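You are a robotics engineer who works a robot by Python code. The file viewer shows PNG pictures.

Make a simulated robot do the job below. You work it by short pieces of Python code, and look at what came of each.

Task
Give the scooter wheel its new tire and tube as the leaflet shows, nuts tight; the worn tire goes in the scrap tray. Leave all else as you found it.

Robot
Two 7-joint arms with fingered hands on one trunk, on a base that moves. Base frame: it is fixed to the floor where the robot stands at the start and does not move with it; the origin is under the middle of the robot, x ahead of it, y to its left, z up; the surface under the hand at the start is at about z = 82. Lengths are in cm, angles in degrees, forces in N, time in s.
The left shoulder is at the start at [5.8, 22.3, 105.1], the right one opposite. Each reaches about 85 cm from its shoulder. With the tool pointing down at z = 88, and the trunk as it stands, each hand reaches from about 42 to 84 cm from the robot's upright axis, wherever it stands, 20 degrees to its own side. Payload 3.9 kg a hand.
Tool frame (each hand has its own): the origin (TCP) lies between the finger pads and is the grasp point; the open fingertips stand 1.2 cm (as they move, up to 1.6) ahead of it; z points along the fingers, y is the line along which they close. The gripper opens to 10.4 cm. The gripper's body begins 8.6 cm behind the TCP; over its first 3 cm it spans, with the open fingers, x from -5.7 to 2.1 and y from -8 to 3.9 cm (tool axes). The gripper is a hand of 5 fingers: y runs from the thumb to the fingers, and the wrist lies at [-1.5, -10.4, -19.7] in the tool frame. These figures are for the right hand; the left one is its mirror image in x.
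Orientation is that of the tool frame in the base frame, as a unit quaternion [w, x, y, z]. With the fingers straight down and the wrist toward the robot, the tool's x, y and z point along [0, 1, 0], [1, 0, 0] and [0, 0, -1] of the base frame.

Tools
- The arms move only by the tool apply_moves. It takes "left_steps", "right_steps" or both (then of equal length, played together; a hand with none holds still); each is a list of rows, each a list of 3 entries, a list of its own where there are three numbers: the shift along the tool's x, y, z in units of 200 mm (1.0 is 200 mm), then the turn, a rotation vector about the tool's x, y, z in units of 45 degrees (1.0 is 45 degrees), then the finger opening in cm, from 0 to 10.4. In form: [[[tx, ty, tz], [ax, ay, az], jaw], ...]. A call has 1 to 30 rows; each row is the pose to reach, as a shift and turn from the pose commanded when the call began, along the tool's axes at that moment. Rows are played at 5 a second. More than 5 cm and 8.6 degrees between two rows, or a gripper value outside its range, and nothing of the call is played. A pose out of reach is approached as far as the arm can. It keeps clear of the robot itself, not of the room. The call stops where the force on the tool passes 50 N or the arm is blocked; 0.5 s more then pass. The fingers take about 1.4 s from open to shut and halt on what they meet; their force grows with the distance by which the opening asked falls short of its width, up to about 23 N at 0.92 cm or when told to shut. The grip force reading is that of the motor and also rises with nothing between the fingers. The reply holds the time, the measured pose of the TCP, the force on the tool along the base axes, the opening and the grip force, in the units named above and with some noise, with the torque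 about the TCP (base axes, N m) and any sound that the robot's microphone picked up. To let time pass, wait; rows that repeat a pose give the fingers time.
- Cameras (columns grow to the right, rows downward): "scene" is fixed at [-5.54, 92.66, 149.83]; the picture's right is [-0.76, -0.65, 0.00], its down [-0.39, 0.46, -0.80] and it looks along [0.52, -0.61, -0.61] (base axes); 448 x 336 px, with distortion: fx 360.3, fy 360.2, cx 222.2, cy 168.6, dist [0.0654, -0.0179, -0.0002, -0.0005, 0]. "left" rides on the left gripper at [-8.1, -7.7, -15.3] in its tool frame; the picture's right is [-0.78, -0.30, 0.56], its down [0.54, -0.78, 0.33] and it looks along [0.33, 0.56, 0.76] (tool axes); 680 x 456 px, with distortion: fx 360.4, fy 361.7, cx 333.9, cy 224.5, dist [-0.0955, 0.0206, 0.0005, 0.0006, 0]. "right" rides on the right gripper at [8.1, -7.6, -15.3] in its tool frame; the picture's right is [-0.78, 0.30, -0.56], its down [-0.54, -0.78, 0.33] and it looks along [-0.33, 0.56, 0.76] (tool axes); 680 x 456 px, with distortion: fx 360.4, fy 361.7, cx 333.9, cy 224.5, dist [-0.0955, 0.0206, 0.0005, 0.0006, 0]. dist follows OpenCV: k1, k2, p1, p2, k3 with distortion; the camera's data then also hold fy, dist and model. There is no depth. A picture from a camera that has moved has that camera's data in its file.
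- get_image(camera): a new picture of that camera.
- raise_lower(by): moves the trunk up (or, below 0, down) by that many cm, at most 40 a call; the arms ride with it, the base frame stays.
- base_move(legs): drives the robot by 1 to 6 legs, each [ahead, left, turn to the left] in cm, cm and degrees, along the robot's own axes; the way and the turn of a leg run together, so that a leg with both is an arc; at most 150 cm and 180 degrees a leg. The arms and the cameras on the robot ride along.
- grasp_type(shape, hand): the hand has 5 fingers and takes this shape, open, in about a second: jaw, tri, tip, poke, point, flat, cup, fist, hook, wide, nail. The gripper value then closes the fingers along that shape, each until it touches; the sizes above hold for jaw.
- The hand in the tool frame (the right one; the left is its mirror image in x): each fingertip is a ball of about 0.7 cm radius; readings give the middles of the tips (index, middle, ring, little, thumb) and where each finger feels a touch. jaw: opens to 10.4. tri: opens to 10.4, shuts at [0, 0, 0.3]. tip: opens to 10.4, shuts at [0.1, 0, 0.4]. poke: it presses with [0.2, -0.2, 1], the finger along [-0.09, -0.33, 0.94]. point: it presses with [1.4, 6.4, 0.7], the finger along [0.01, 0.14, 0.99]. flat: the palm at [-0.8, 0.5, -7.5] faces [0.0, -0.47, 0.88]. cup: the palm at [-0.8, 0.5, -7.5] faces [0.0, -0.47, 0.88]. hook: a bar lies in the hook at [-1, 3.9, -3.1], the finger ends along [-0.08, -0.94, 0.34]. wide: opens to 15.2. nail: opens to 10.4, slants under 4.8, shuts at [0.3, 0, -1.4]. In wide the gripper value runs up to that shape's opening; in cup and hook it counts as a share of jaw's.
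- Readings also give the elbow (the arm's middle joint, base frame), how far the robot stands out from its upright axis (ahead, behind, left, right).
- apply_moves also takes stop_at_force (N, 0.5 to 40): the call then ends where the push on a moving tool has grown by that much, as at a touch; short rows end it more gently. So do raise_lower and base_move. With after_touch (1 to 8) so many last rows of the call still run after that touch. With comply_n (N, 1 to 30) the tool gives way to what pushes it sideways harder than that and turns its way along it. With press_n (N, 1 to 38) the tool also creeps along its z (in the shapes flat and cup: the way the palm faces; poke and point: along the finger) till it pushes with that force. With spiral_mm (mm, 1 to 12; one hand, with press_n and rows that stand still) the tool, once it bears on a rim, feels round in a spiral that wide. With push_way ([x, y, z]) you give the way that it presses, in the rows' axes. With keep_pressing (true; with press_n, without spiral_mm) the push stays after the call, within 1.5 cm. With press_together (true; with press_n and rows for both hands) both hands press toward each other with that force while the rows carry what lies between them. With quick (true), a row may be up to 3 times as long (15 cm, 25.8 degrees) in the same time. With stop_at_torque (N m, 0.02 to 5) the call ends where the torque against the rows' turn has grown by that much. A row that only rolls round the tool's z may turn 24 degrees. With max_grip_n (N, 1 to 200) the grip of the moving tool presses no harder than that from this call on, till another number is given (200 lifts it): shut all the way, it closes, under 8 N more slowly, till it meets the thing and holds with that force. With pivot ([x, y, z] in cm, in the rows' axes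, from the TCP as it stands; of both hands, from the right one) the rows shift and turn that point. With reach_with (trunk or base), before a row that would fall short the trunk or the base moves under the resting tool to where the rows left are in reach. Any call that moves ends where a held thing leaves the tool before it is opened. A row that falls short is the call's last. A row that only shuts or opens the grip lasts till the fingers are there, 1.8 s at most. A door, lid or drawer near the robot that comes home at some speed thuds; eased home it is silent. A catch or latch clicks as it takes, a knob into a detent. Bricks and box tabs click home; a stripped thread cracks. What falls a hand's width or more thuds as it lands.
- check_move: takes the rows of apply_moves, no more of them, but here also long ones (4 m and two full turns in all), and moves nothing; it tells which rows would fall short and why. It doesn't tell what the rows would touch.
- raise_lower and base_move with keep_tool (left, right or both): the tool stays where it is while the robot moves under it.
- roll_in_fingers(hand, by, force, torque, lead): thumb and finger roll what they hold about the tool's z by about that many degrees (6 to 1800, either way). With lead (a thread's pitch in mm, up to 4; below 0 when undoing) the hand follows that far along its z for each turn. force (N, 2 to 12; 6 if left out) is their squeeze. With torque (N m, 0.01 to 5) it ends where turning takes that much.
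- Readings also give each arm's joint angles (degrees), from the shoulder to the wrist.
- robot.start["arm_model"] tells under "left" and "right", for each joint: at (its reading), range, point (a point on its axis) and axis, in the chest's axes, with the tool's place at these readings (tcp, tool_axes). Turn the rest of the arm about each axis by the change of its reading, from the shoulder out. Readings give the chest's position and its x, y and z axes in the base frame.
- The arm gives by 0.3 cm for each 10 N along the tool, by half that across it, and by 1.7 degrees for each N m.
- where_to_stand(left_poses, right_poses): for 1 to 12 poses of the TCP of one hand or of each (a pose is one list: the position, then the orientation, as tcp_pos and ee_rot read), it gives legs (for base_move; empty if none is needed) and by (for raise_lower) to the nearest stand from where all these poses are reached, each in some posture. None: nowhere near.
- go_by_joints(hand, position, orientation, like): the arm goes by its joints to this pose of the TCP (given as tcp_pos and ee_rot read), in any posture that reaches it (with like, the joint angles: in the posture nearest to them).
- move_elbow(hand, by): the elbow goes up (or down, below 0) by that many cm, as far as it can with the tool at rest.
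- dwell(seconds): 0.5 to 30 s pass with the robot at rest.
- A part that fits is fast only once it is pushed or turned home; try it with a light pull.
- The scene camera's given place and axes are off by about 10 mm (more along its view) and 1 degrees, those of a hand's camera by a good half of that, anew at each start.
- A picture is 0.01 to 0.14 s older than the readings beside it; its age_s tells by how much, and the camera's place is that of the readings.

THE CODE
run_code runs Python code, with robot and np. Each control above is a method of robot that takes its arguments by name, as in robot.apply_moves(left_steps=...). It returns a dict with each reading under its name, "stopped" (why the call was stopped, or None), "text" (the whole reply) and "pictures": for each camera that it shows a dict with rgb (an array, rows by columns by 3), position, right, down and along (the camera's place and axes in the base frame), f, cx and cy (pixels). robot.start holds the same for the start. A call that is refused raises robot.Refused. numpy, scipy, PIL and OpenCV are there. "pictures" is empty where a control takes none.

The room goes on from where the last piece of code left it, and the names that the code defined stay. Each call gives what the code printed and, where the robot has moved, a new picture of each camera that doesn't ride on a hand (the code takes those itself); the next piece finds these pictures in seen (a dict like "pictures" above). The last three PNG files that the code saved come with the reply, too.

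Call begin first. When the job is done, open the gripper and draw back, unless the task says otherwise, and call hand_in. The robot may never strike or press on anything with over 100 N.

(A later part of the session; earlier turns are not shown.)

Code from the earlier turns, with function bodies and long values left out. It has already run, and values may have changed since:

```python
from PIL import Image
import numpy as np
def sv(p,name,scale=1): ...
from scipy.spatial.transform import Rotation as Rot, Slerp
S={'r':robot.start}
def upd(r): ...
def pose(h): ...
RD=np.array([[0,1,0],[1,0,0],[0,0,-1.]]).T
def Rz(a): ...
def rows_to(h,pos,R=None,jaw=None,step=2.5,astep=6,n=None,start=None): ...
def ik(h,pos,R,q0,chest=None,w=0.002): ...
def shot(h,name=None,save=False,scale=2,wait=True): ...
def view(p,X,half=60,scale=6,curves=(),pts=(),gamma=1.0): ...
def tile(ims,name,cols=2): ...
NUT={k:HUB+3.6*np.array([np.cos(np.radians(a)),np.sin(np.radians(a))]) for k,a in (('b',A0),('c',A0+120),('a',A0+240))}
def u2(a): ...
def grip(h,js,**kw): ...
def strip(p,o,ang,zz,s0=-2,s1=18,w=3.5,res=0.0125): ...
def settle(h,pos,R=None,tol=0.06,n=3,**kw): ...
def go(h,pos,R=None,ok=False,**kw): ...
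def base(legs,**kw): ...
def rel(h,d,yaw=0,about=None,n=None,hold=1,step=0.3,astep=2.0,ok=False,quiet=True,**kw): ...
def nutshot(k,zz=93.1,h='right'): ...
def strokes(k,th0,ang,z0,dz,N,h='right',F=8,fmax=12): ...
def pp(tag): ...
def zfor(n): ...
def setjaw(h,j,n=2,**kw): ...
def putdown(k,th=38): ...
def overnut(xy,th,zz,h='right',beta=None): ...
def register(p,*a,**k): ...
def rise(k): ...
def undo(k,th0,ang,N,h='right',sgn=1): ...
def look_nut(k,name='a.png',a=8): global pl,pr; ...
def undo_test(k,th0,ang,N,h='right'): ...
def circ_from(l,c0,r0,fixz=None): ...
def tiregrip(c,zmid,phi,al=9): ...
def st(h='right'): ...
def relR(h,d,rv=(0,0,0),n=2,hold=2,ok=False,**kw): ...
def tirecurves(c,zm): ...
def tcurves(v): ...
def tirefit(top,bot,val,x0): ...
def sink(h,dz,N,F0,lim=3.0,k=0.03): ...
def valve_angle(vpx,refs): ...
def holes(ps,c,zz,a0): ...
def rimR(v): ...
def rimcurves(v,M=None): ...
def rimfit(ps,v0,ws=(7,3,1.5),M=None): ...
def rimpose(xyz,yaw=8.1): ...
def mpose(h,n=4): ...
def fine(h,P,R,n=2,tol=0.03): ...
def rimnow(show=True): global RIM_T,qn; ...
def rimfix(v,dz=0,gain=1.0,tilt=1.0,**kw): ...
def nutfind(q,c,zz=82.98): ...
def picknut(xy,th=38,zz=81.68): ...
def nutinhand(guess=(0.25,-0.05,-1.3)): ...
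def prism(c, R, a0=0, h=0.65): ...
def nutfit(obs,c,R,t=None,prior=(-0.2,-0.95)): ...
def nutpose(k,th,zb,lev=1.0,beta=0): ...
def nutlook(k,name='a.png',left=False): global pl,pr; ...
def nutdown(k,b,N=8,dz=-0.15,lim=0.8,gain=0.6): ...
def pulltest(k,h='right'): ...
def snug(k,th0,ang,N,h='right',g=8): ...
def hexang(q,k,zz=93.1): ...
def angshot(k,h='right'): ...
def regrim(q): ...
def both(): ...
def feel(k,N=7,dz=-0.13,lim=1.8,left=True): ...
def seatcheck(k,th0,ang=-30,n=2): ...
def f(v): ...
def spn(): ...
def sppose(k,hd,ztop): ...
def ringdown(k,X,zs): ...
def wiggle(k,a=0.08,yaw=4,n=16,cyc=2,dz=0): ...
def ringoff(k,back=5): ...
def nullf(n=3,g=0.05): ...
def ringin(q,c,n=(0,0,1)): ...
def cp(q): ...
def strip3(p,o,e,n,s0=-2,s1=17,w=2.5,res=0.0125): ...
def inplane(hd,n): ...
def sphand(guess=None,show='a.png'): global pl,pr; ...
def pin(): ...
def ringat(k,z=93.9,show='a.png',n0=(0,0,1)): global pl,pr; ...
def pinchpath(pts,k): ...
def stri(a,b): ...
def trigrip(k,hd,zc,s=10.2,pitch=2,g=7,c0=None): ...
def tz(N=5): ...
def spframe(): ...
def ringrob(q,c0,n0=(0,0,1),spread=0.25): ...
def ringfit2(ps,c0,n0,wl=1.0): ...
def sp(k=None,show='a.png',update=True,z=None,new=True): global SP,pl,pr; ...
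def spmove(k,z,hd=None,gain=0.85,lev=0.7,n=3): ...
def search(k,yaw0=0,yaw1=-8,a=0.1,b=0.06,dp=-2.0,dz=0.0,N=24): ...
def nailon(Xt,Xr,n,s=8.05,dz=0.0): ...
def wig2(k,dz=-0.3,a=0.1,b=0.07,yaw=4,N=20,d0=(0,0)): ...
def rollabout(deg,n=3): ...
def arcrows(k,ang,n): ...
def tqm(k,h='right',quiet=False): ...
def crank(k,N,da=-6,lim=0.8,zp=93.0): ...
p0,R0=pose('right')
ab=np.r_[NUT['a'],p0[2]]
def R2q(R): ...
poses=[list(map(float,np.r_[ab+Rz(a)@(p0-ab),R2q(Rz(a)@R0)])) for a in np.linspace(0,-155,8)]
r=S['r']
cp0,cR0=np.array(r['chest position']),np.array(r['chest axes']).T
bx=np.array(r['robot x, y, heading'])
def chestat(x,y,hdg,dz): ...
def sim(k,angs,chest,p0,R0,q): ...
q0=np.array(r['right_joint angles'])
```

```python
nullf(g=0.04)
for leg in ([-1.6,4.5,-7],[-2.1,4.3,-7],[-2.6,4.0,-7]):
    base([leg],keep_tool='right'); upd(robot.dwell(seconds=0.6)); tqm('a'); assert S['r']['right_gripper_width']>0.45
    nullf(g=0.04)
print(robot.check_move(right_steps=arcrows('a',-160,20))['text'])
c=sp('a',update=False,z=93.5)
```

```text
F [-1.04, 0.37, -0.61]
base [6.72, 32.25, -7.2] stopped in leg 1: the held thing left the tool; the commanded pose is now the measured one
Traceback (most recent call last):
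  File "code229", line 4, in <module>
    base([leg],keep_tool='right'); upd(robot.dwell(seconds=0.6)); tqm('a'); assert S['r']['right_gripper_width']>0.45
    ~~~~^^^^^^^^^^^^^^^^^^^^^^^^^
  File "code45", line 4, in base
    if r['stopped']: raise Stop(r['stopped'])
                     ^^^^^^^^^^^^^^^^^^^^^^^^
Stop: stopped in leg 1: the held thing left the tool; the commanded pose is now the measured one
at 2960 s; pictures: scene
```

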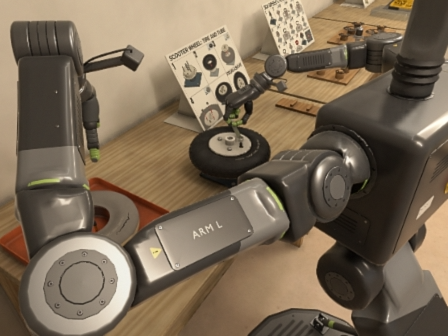

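```python
q=shot('right'); sv(q,'a.png',1.5); st(); print(S['r'].get('right_touch'))
```

```text
[57.2  14.09 92.18] F [-0.13, -0.16, -0.04] Ttool [-0.    0.01  0.02] w 0.0 gf 9.1 tipz [-1.42, -5.98, -6.54, -7.04, -1.64]
None
at 2960 s; pictures: scene, a.png
```

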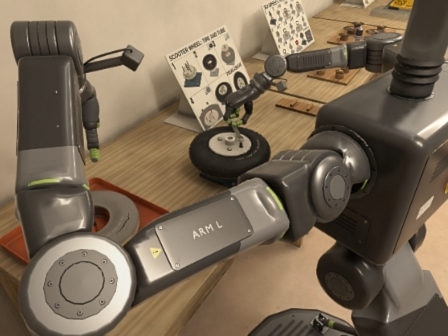

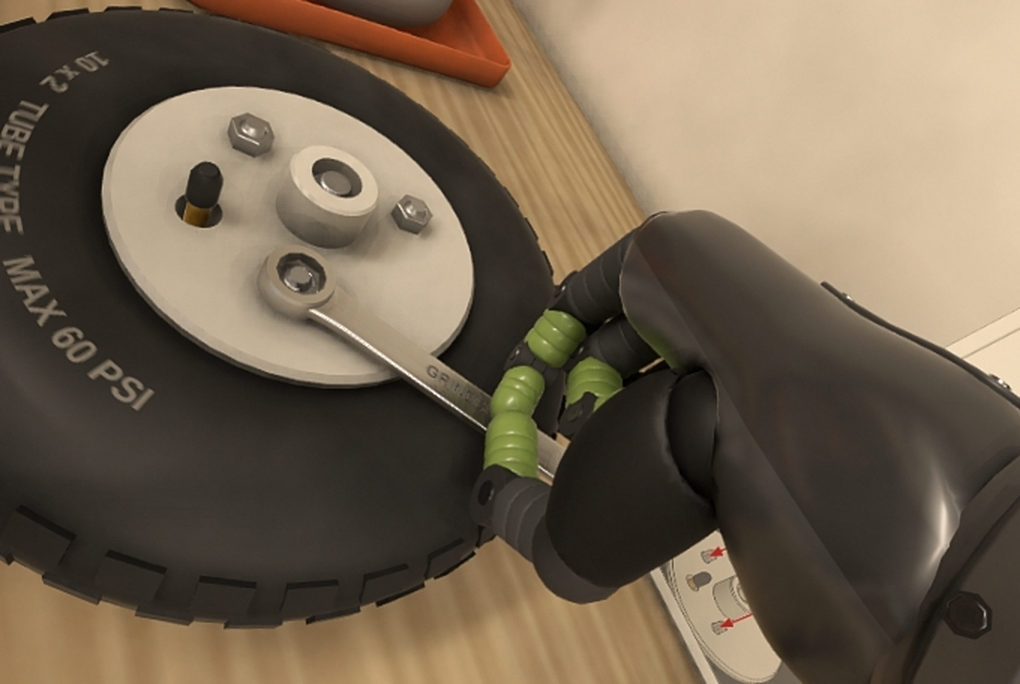

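```python
r=rel('right',[0,0,4],step=0.5,hold=0)
r=go('right',[56.5,14.0,97],Rz(50)@RD,jaw=2.4,step=1,quiet=True)
base([[-4.9,9.4,-14]],keep_tool='right')
r=go('right',[56.5,14.0,96],Rz(50)@RD,step=1,quiet=True,hold=1)
pl,pr=both(); print(pr.get('reg'))
Image.fromarray(strip(pr,NUT['a'],-40,93.05)).save('a.png')
R=Rz(50)@RD; P=np.r_[NUT['a']+5*u2(-40),92.0]
rows=rows_to('right',P,R,None,n=2); p0,R0=pose('right'); ab=np.r_[NUT['a'],92.0]
rows+=[[list(R0.T@(ab+Rz(a)@(P-ab)-p0)/20),list(Rot.from_matrix(R0.T@Rz(a)@R).as_rotvec(degrees=True)/45),2.4] for a in np.arange(-8,-161,-8)]
print(robot.check_move(right_steps=rows)['text'])
```

```text
base [4.34, 42.89, -21.5] None
[ 0.064 -0.014  0.   ]
every row is in reach
right fingertips at the last pose, as now bent (base frame): [[45.9, 18.9, 93.2], [45.6, 21.3, 96.5], [44.2, 22.2, 97.3], [43.1, 22.7, 98.0], [47.3, 22.5, 93.4]]
at 2968 s; pictures: scene, a.png
```

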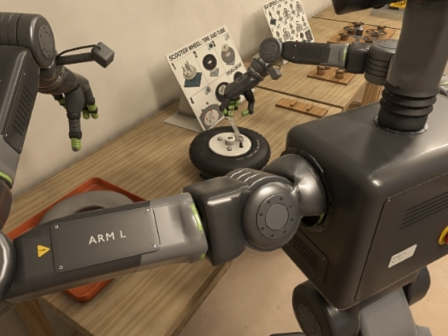

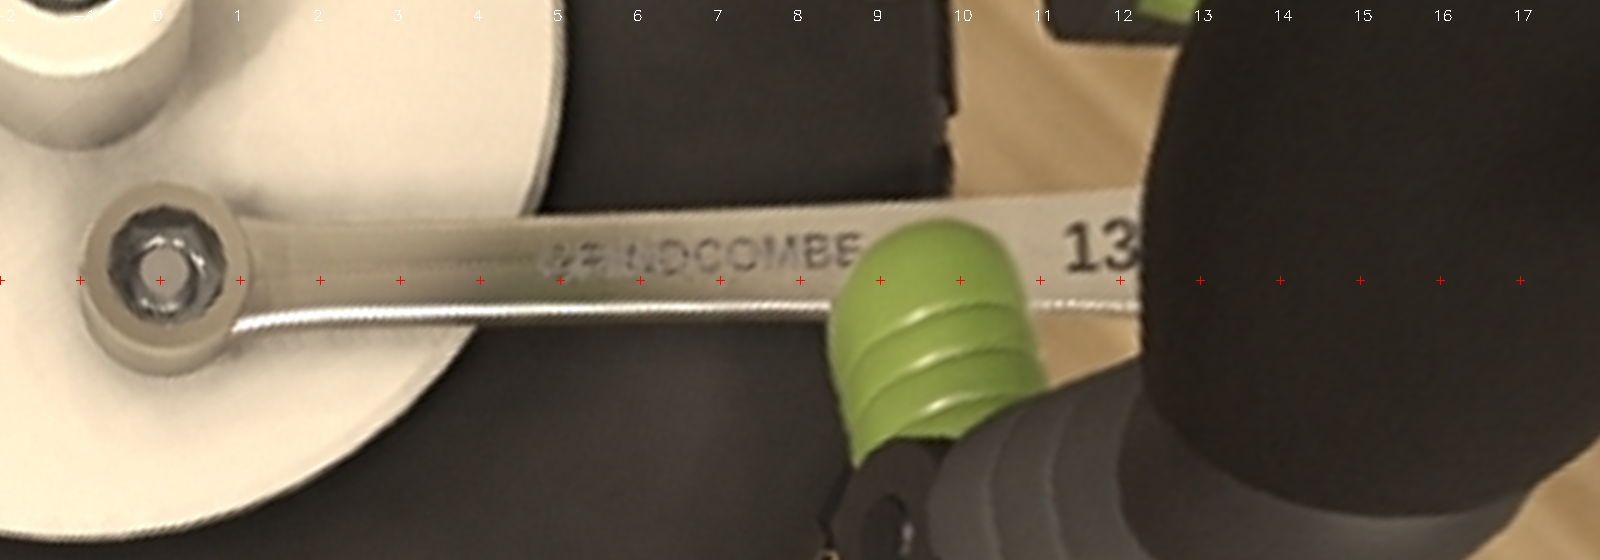

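```python
USEL=False
pl,pr=both(); st(); print(pose('left')[0], pr.get('reg'))
sv(pr,'a.png',2); sv(pl,'b.png',1)
```

```text
[56.23 14.   96.14] F [0.27, 0.08, 0.0] Ttool [0.01 0.01 0.01] w 2.43 gf 0.0 tipz [-1.44, -4.69, -5.49, -6.23, -1.47]
[ 53.59  64.68 115.9 ] [ 0.065 -0.016  0.   ]
at 2969 s; pictures: scene, a.png, b.png
```

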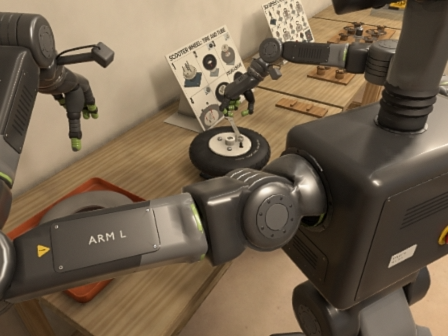

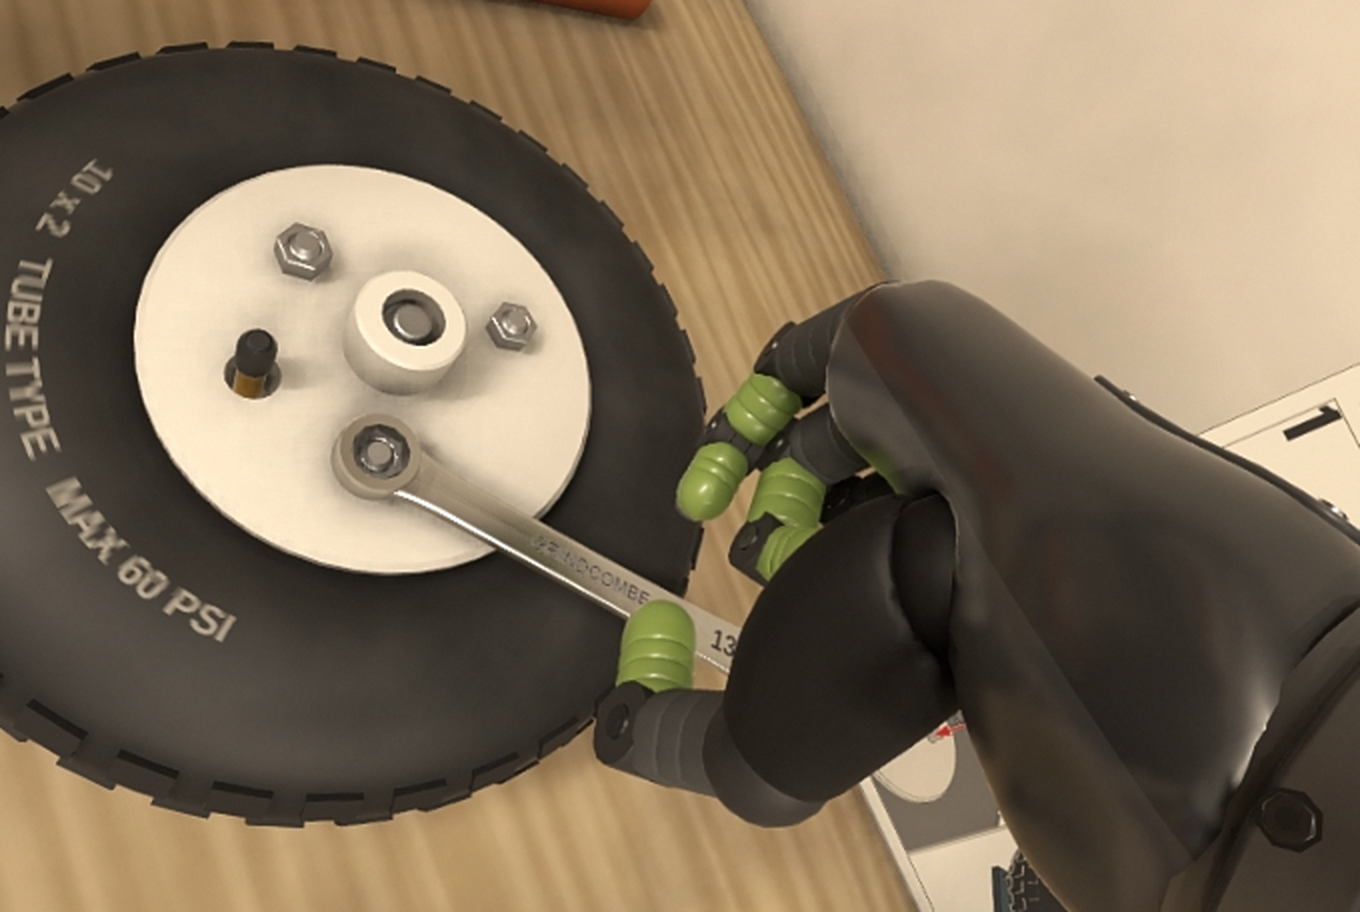

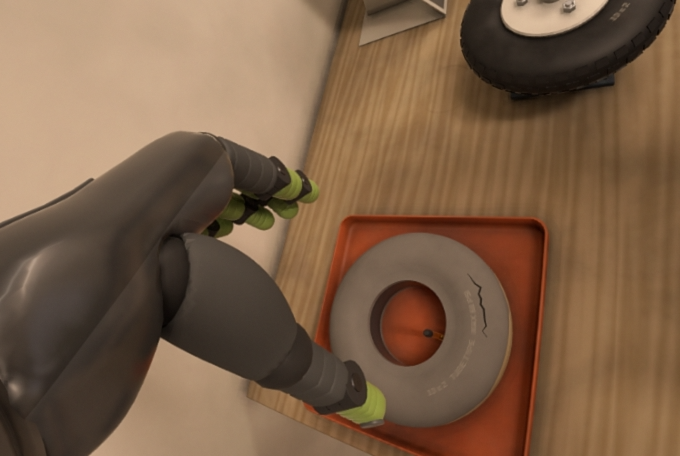

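```python
hd=-38.0
RG=Rz(hd+90)@RD
PG=np.r_[NUT['a']+5.0*u2(hd),0]-RG@np.array([0.1,-0.1,0]); PG[2]=91.95
r=go('right',PG+[0,0,2.2],RG,jaw=2.4,step=0.5,astep=3,quiet=True,hold=1); settle('right',PG+[0,0,2.2],RG,tol=0.1,n=2)
r=go('right',PG+[0,0,0.9],RG,step=0.25,quiet=True,hold=1,stop_at_force=1.5); settle('right',PG+[0,0,0.9],RG,tol=0.1,n=2,stop_at_force=1.5)
pr=shot('right'); register(pr); st()
X=np.r_[NUT['a']+5*u2(hd),93.0]
tile([view(pr,X,half=100,scale=5,pts=[X])],'a.png',cols=1)
```

```text
[55.04 15.84 92.97] F [-0.01, 0.01, 0.08] Ttool [-0.02 -0.01 -0.01] w 2.43 gf 0.1 tipz [-1.44, -4.69, -5.49, -6.23, -1.47]
at 2975 s; pictures: scene, a.png
```

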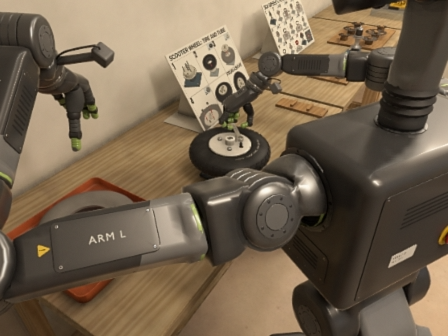

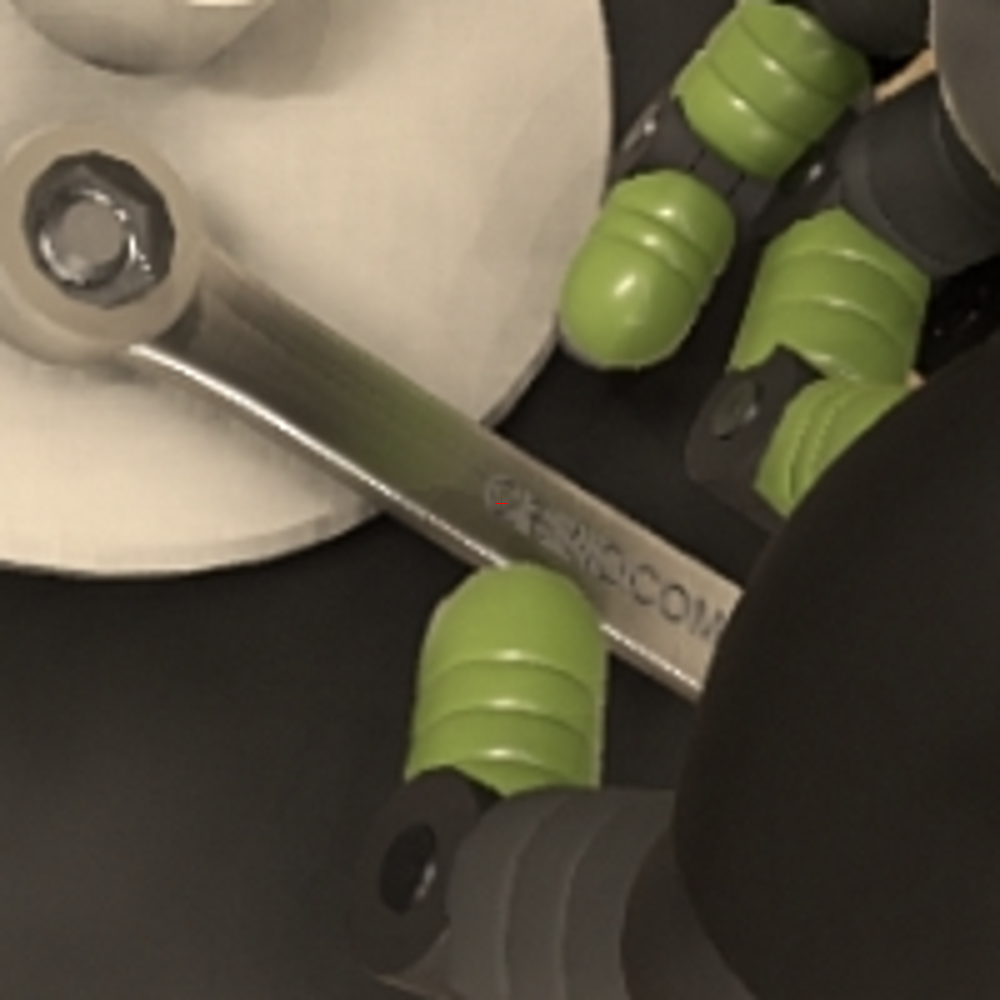

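```python
r=relR('right',[0,0,-1.1],n=11,hold=0,stop_at_force=2,ok=True); r=upd(robot.dwell(seconds=0.5)); st(); print(S['r'].get('right_touch'))
pr=shot('right',wait=False); register(pr)
tile([view(pr,X,half=100,scale=5,pts=[X])],'a.png',cols=1)
```

```text
[55.03 15.9  91.94] F [0.09, 0.08, -0.1] Ttool [-0.01 -0.03  0.02] w 2.43 gf 0.1 tipz [-1.44, -4.69, -5.49, -6.23, -1.47]
None
at 2978 s; pictures: scene, a.png
```

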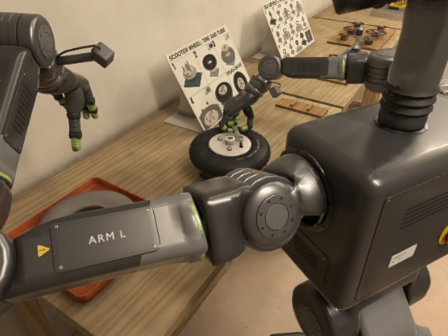

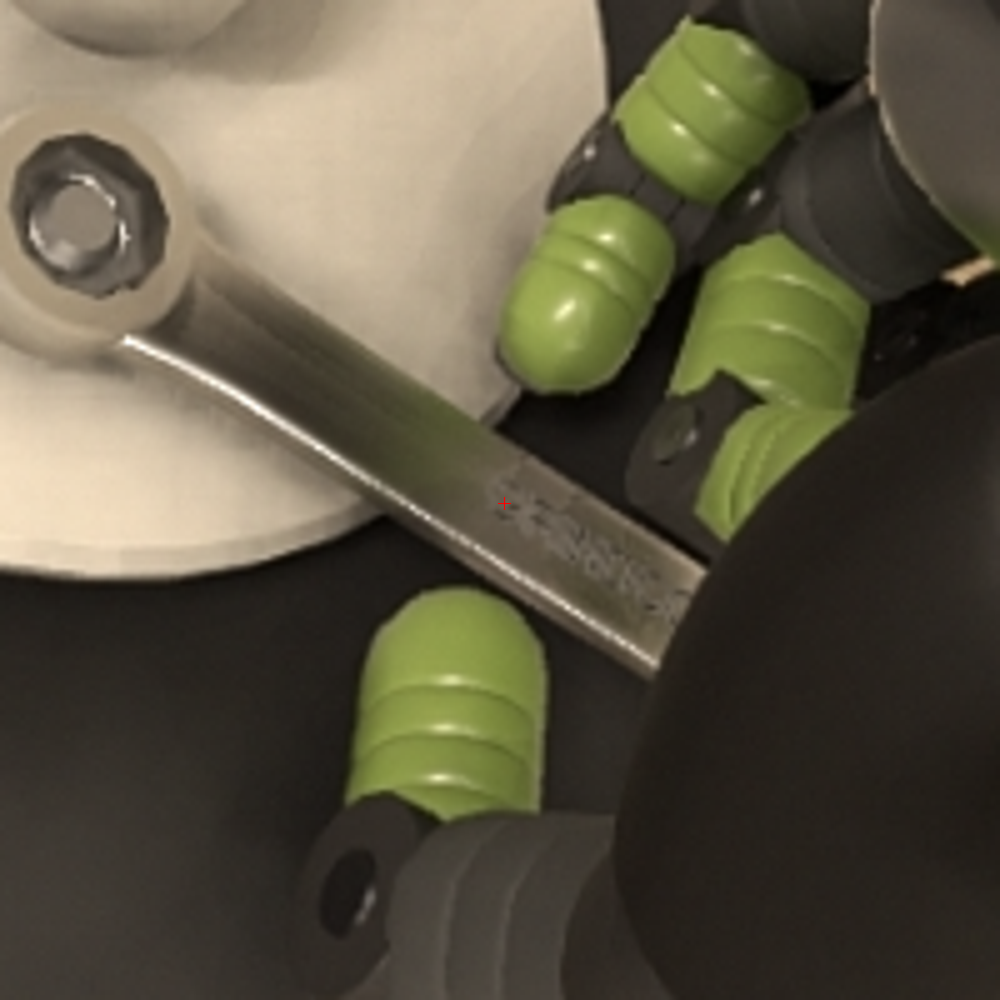

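```python
r=rel('right',[0,0,-0.1],n=2,hold=1,stop_at_force=2,ok=True)
r=grip('right',[1.9,1.6,0,0,0],max_grip_n=5); r=upd(robot.dwell(seconds=0.5)); st(); print(S['r'].get('right_touch')); tqm('a')
pr=shot('right',wait=False); register(pr)
tile([view(pr,X,half=100,scale=5,pts=[X])],'a.png',cols=1)
```

```text
right t 2981.8 pos [54.98, 15.86, 91.9] q [0.001, 0.323, 0.947, -0.001] F [1.0, 0.2, 2.5] T [-0.01, -0.01, -0.02] w 0.86 gf 4.8 stop None
   >> left_mean force: [0.09, -0.08, 0.16]
   >> right_mean force: [0.22, 0.2, 0.49]
   >> right_touch: [[0.11, 0.42, -0.9], -, -, -, [-0.15, -0.81, -0.74]]
   >> right joints allow a turn about the tool's z of: [180.0, -50.0]
   tips [[0.37, 1.03, -1.3], [-0.9, -0.41, -5.54], [-2.55, -0.69, -6.13], [-3.56, -0.83, -6.7], [0.27, -1.27, -1.59]]
[54.98 15.86 91.9 ] F [0.77, 0.83, 1.73] Ttool [0.03 0.02 0.03] w 0.86 gf 5.2 tipz [-1.3, -5.78, -6.39, -6.86, -1.59]
[[0.09, 0.68, -0.94], None, None, None, [-0.08, -0.84, -0.83]]
hd -37.7 tq 0.06 Fr 0.1 Fz 1.7 Tz -0.03 pin 92.82 w 0.86 gf 5.2 [-0.94, -0.83] []
at 2982 s; pictures: scene, a.png
```

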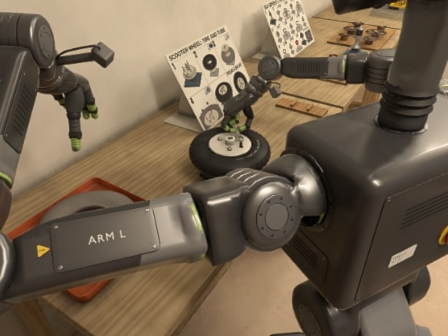

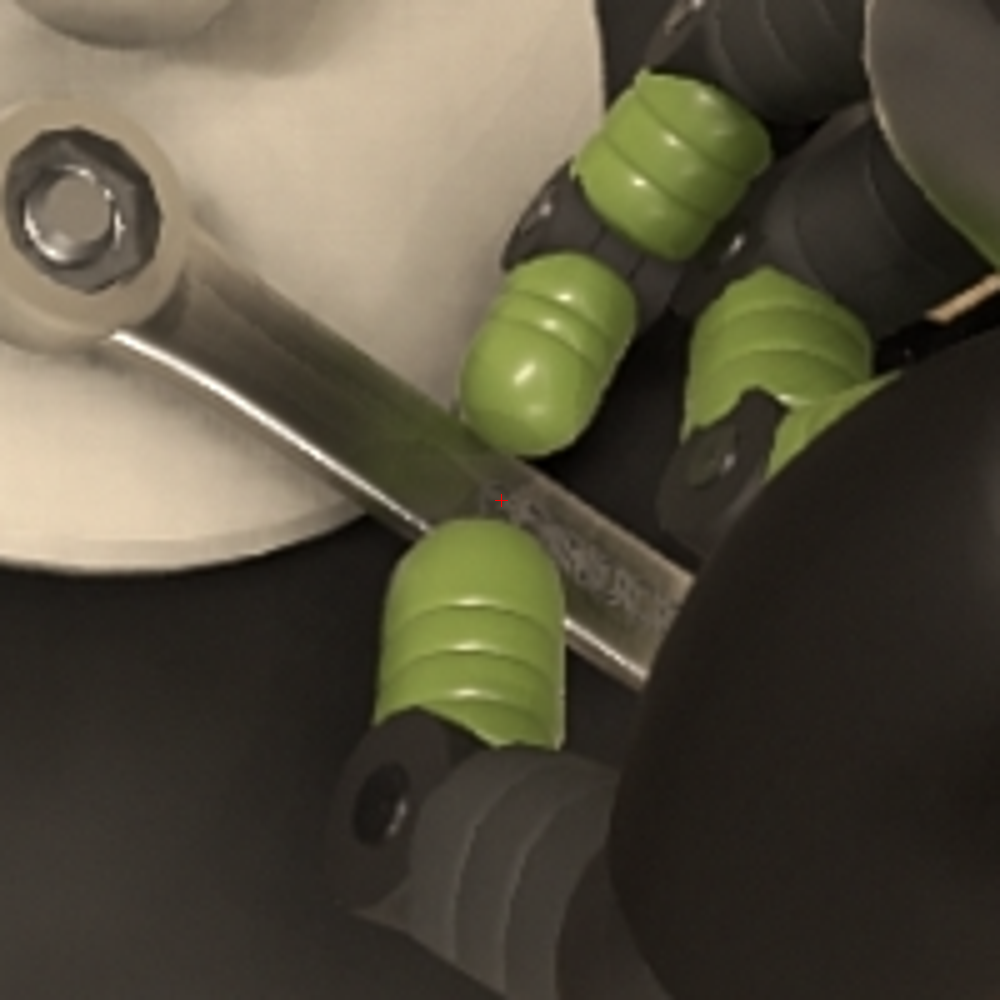

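```python
r=grip('right',[0,0,0],max_grip_n=12); r=upd(robot.dwell(seconds=0.5)); tqm('a')
t=crank('a',8,da=-6,lim=0.6,zp=92.85)
pr=shot('right',wait=False); register(pr)
X=(np.r_[NUT['a'],93.0]+pin())/2
tile([view(pr,X,half=100,scale=5,pts=[X])],'a.png',cols=1)
```

```text
right t 2983.2 pos [55.06, 15.79, 91.73] q [0.001, 0.324, 0.946, -0.001] F [3.3, 0.2, 1.8] T [-0.03, 0.03, -0.06] w 0.78 gf 11.5 stop None
   >> left_mean force: [0.01, -0.22, -0.18]
   >> right_mean force: [1.95, -0.21, 2.06]
   >> right_touch: [[0.57, 0.6, -0.81], -, -, -, [-0.01, -0.82, -0.79]]
   >> right joints allow a turn about the tool's z of: [180.0, -50.0]
   tips [[0.51, 0.98, -1.21], [-0.87, -0.3, -5.8], [-2.41, -0.41, -6.55], [-3.65, -0.65, -7.0], [0.3, -1.23, -1.46]]
hd -37.8 tq 0.08 Fr 2.8 Fz 2.3 Tz -0.10 pin 92.65 w 0.74 gf 12.0 [-0.79, -0.86] []
hd -37.8 tq 0.08 Fr 2.8 Fz 2.3 Tz -0.10 pin 92.65 w 0.74 gf 12.0 [-0.79, -0.86] []
hd -42.5 tq 0.18 Fr 0.7 Fz 1.4 Tz -0.03 pin 92.73 w 0.73 gf 12.2 [-0.9, -0.84] []
hd -50.2 tq 0.08 Fr -0.6 Fz 0.0 Tz 0.04 pin 92.78 w 0.74 gf 12.4 [-0.86, -0.82] []
hd -55.4 tq 0.09 Fr -1.3 Fz 0.5 Tz 0.07 pin 92.77 w 0.74 gf 12.5 [-0.89, -0.83] []
hd -60.9 tq 0.13 Fr 0.3 Fz 0.1 Tz 0.02 pin 92.80 w 0.74 gf 11.3 [-0.76, -0.77] []
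hd -66.9 tq 0.15 Fr 0.5 Fz 0.1 Tz -0.01 pin 92.82 w 0.74 gf 12.1 [-0.77, -0.85] []
hd -72.2 tq 0.13 Fr 0.3 Fz 0.3 Tz 0.01 pin 92.90 w 0.74 gf 12.0 [-0.78, -0.8] []
hd -78.9 tq 0.19 Fr -0.6 Fz 0.5 Tz 0.02 pin 92.87 w 0.74 gf 11.9 [-0.77, -0.78] []
hd -84.3 tq 0.19 Fr -0.4 Fz 0.7 Tz -0.01 pin 92.98 w 0.74 gf 12.0 [-0.81, -0.79] []
at 2994 s; pictures: scene, a.png
```

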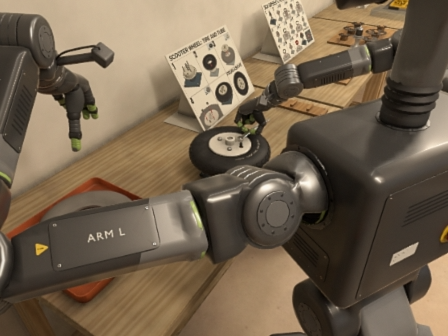

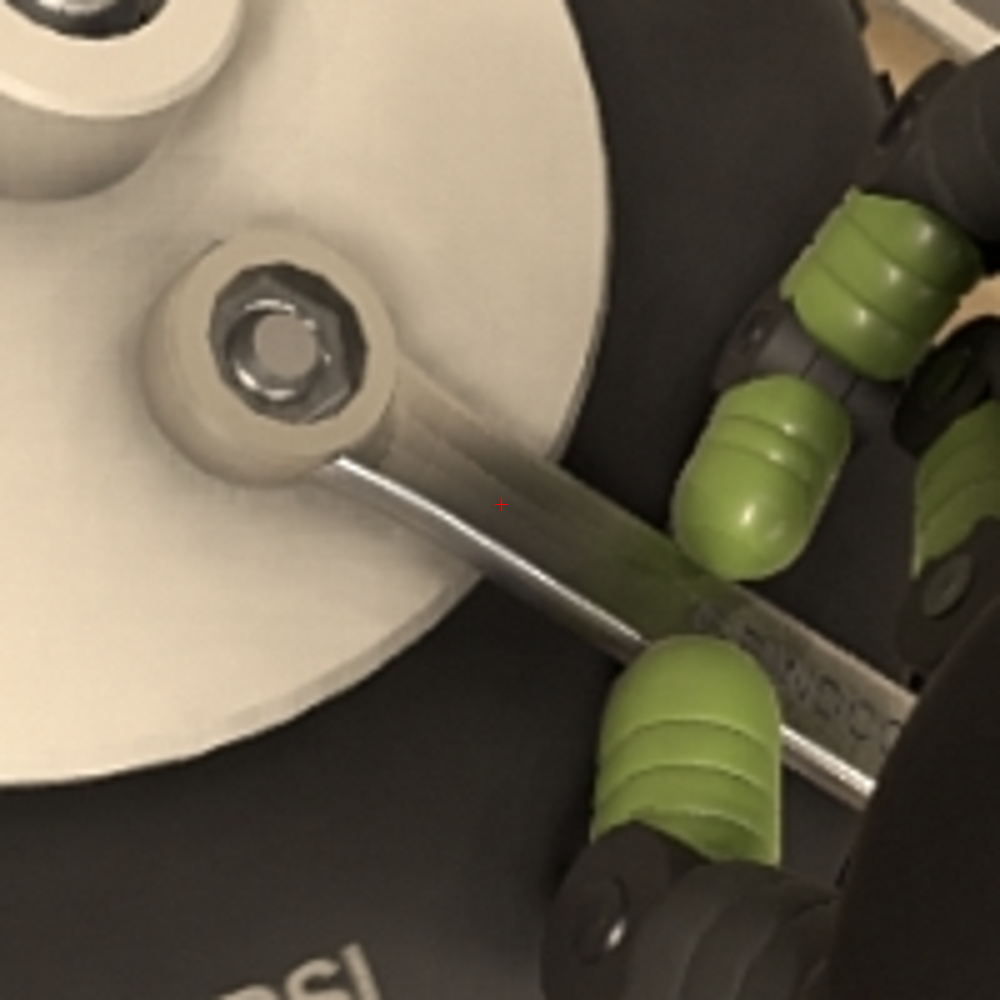

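```python
t=crank('a',9,da=-6,lim=0.9,zp=92.85)
pr=shot('right',wait=False); register(pr)
X=(np.r_[NUT['a'],93.0]+pin())/2
tile([view(pr,X,half=100,scale=5,pts=[X])],'a.png',cols=1)
```

```text
hd -84.3 tq 0.19 Fr -0.4 Fz 0.7 Tz -0.01 pin 92.98 w 0.74 gf 12.0 [-0.81, -0.79] []
hd -90.1 tq 0.24 Fr -0.9 Fz 2.0 Tz 0.01 pin 92.82 w 0.74 gf 11.7 [-0.84, -0.84] []
hd -95.1 tq 0.26 Fr -0.1 Fz 1.6 Tz 0.01 pin 92.90 w 0.75 gf 11.9 [-0.78, -0.77] []
hd -100.9 tq 0.28 Fr -1.2 Fz 1.9 Tz 0.02 pin 92.84 w 0.77 gf 12.6 [-0.79, -0.8] []
hd -106.8 tq 0.28 Fr -0.8 Fz 1.4 Tz 0.05 pin 92.95 w 0.77 gf 12.1 [-0.77, -0.8] []
hd -111.1 tq 0.31 Fr -1.4 Fz 1.8 Tz 0.04 pin 92.90 w 0.77 gf 11.8 [-0.72, -0.82] []
hd -117.5 tq 0.31 Fr -1.9 Fz 2.1 Tz 0.08 pin 93.01 w 0.78 gf 12.4 [-0.67, -0.84] []
hd -123.9 tq 0.36 Fr -0.4 Fz 3.0 Tz 0.02 pin 92.93 w 0.85 gf 12.0 [-0.76, -0.79] []
hd -131.4 tq 0.39 Fr -1.4 Fz 1.9 Tz 0.04 pin 92.88 w 0.85 gf 11.6 [-0.65, -0.8] []
hd -134.7 tq 0.44 Fr -2.5 Fz 2.5 Tz 0.03 pin 92.79 w 0.85 gf 12.0 [-0.69, -0.84] []
at 3006 s; pictures: scene, a.png
```

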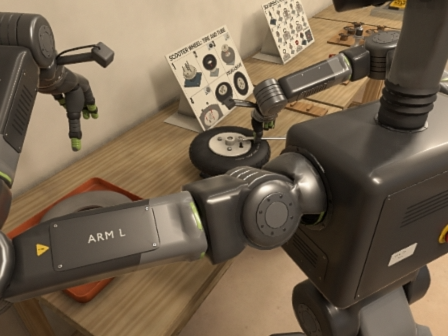

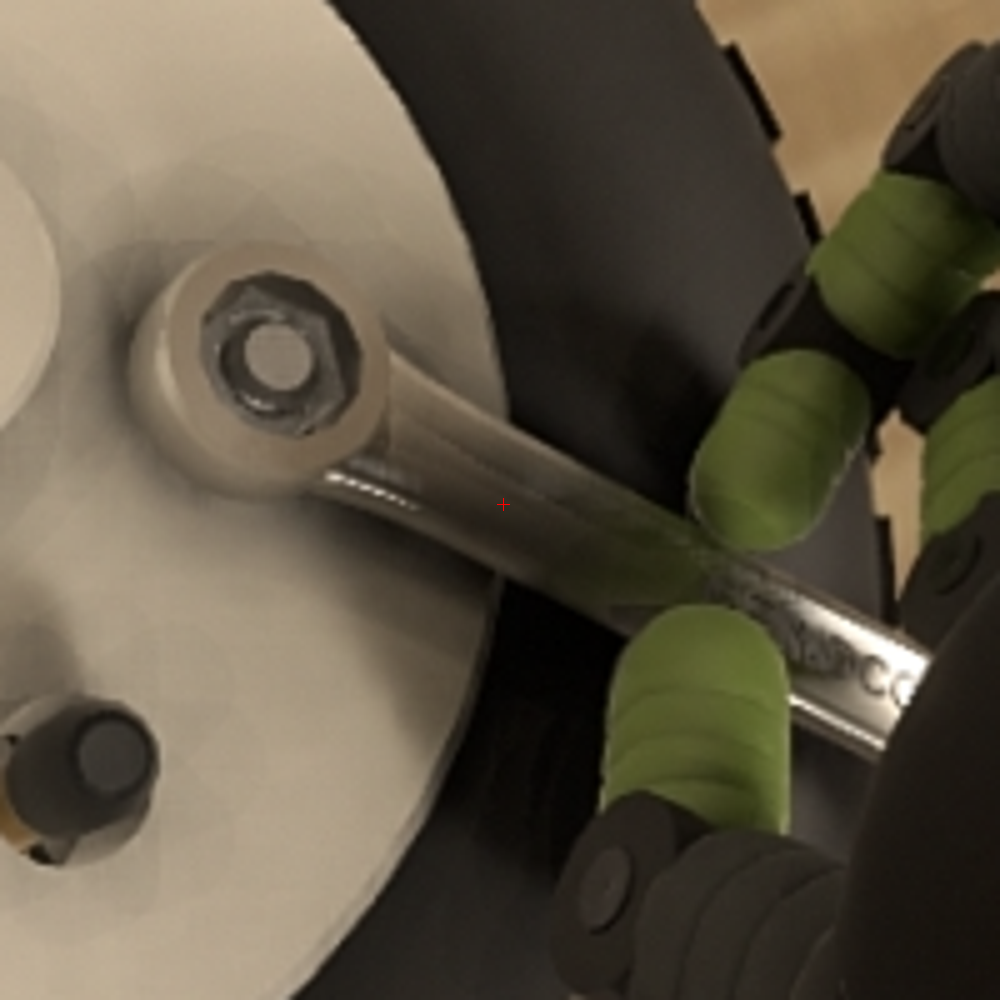

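```python
r=grip('right',[0,0,0],max_grip_n=16); r=upd(robot.dwell(seconds=0.5))
t=crank('a',5,da=-6,lim=1.0,zp=92.75)
pr=shot('right',wait=False); register(pr)
X=(np.r_[NUT['a'],93.0]+pin())/2
tile([view(pr,X,half=100,scale=5,pts=[X])],'a.png',cols=1)
```

```text
right t 3006.7 pos [47.22, 15.34, 92.0] q [0.007, 0.94, 0.341, 0.003] F [6.0, -5.7, 3.1] T [0.06, 0.0, -0.05] w 0.83 gf 15.9 stop None
   >> left_mean force: [-0.01, -0.21, 0.04]
   >> right_mean force: [7.32, -4.66, 2.78]
   >> right_touch: [[-0.02, 0.72, -0.72], -, -, -, [0.03, -0.5, -0.73]]
   >> right joints allow a turn about the tool's z of: [90.0, -80.0]
   tips [[0.6, 1.2, -1.27], [-0.88, -0.3, -5.92], [-2.41, -0.41, -6.55], [-3.65, -0.65, -7.0], [0.46, -1.16, -1.59]]
hd -135.8 tq 0.39 Fr -0.4 Fz 2.9 Tz -0.03 pin 92.91 w 0.83 gf 15.8 [-0.67, -0.77] []
hd -140.6 tq 0.54 Fr -1.0 Fz 4.5 Tz 0.03 pin 92.92 w 0.83 gf 15.9 [-0.76, -0.72] []
hd -145.4 tq 0.54 Fr 0.5 Fz 6.7 Tz 0.04 pin 92.75 w 0.84 gf 15.7 [-0.67, -0.77] []
hd -151.4 tq 0.55 Fr -0.7 Fz 5.5 Tz 0.00 pin 92.84 w 0.84 gf 16.1 [-0.74, -0.87] []
hd -156.1 tq 0.54 Fr -1.9 Fz 6.8 Tz 0.09 pin 92.91 w 0.84 gf 16.2 [-0.74, -0.76] []
hd -162.9 tq 0.56 Fr -2.0 Fz 6.5 Tz 0.03 pin 92.75 w 0.9 gf 16.2 [-0.7, -0.82] []
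at 3014 s; pictures: scene, a.png
```

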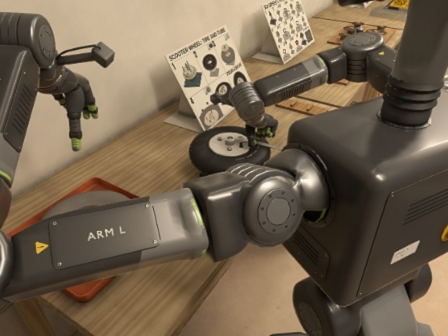

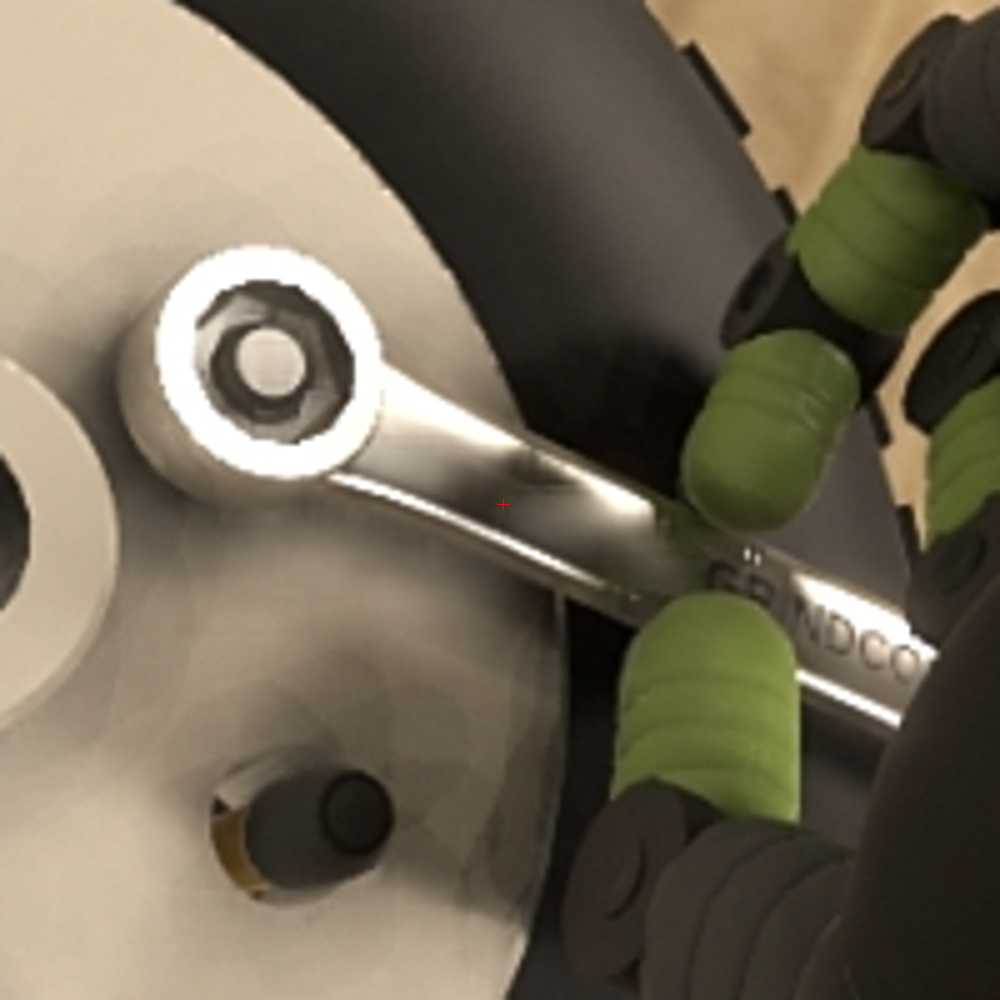

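```python
r=rel('right',[0,0,0.08],n=1,hold=4); tqm('a')
t=crank('a',4,da=-6,lim=1.0,zp=92.9)
pr=shot('right',wait=False); register(pr)
X=(np.r_[NUT['a'],93.0]+pin())/2
tile([view(pr,X,half=100,scale=5,pts=[X])],'a.png',cols=1)
```

```text
hd -163.3 tq 0.56 Fr -2.5 Fz 5.5 Tz 0.07 pin 92.77 w 0.89 gf 15.6 [-0.71, -0.78] []
hd -163.3 tq 0.56 Fr -2.5 Fz 5.5 Tz 0.07 pin 92.77 w 0.89 gf 15.6 [-0.71, -0.78] []
hd -168.5 tq 0.58 Fr -0.9 Fz 5.4 Tz 0.14 pin 92.89 w 0.89 gf 15.5 [-0.73, -0.79] []
hd -174.0 tq 0.72 Fr -3.2 Fz 5.4 Tz 0.16 pin 92.89 w 0.91 gf 16.1 [-0.68, -0.8] []
hd -176.3 tq 0.88 Fr -5.7 Fz 4.4 Tz 0.10 pin 92.91 w 0.95 gf 15.8 [-0.92, -0.92] []
right t 3020.5 pos [46.35, 18.7, 92.04] q [0.011, 0.992, -0.123, 0.002] F [2.3, -10.5, -0.6] T [0.11, -0.04, 0.04] w 1.09 gf 4.8 stop stopped in row 6 (right hand): the held thing left the tool; the commanded pose is now the measured one
   >> left_mean force: [-0.14, 0.02, -0.2]
   >> right_mean force: [7.8, -22.65, 6.09]
   >> right_touch: [[0.03, 1.01, -0.7], -, -, -, -]
   >> right joints allow a turn about the tool's z of: [20.0, -130.0]
   >> stopped in row 6 (right hand): the held thing left the tool; the commanded pose is now the measured one
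Traceback (most recent call last):
  File "code240", line 2, in <module>
    t=crank('a',4,da=-6,lim=1.0,zp=92.9)
  File "code226", line 17, in crank
    rel('right',np.r_[e*np.clip(Fr*0.04,-.1,.1)*(abs(Fr)>0.8),dz],yaw=da,about=NUT[k],astep=2,hold=3)
    ~~~^^^^^^^^^^^^^^^^^^^^^^^^^^^^^^^^^^^^^^^^^^^^^^^^^^^^^^^^^^^^^^^^^^^^^^^^^^^^^^^^^^^^^^^^^^^^^^
  File "code52", line 14, in rel
    if r['stopped'] and not ok: raise Stop(r['stopped'])
                                ^^^^^^^^^^^^^^^^^^^^^^^^
Stop: stopped in row 6 (right hand): the held thing left the tool; the commanded pose is now the measured one
at 3021 s; pictures: scene
```

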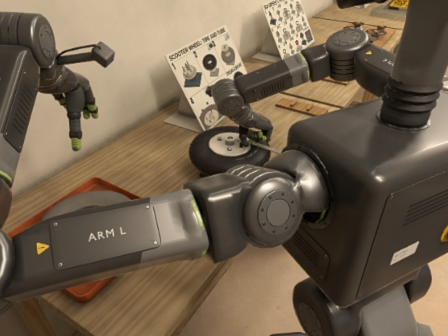

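```python
print(S['r']['text'][-1500:])
pr=shot('right'); register(pr); tqm('a'); print(S['r'].get('right_touch'), S['r']['right_fingertips'])
sv(pr,'b.png',2)
X=(np.r_[NUT['a'],93.0]+pin())/2
tile([view(pr,X,half=100,scale=5,pts=[X])],'a.png',cols=1)
```

```text
time: 3020.5
left_tcp_pos: [53.52, 64.72, 115.88]
left_ee_rot: [-0.003, 0.927, 0.375, 0.001]
left_wrist_force: [-0.6, -0.6, -0.3]
left_mean force: [-0.14, 0.02, -0.2]
left_wrist_torque: [0.02, -0.02, 0.05]
left_gripper_width: 10.38
left_gripper_force: 0.0
left_shape: jaw
left_fingertips: [[-0.53, 5.77, 0.26], [1.14, 5.88, 0.37], [2.77, 6.0, 0.08], [4.27, 5.77, -1.85], [0.0, -5.93, 0.19]]
left_joint angles: [-24.6, 93.3, 58.0, 112.1, 103.4, -81.0, 3.3]
left_elbow: [28.43, 92.22, 121.48]
right_tcp_pos: [46.35, 18.7, 92.04]
right_ee_rot: [0.011, 0.992, -0.123, 0.002]
right_wrist_force: [2.3, -10.5, -0.6]
right_mean force: [7.8, -22.65, 6.09]
right_wrist_torque: [0.11, -0.04, 0.04]
right_gripper_width: 1.09
right_gripper_force: 4.8
right_shape: nail
right_fingertips: [[0.23, 1.57, -1.12], [-0.89, -0.44, -5.23], [-2.47, -0.67, -5.96], [-3.6, -0.75, -6.58], [0.32, -0.95, -1.69]]
right_touch: [[0.03, 1.01, -0.7], -, -, -, -]
right_joint angles: [96.5, 5.6, -109.2, 81.0, 82.5, -107.2, 156.3]
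right_elbow: [27.76, 8.16, 120.82]
right joints allow a turn about the tool's z of: [20.0, -130.0]
trunk travel left (down, up): [-30.2, 9.0]
robot x, y, heading: [4.33, 42.9, -21.5]
stands out: [50.8, 36.6, 61.5, 30.5]
chest position: [2.6, 43.51, 118.74]
chest axes: [[0.9302, -0.3657, -0.0321], [0.3659, 0.9307, -0.0007], [0.0301, -0.0111, 0.9995]]
stopped in row 6 (right hand): the held thing left the tool; the commanded pose is now the measured one
hd -176.0 tq 0.42 Fr 1.8 Fz 0.2 Tz 0.00 pin 92.93 w 1.06 gf 5.1 [-0.7, None] []
[[0.03, 1.07, -0.7], None, None, None, None] [[0.16, 1.54, -1.05], [-0.89, -0.44, -5.23], [-2.47, -0.67, -5.96], [-3.6, -0.75, -6.58], [0.32, -0.95, -1.69]]
at 3024 s; pictures: scene, b.png, a.png
```

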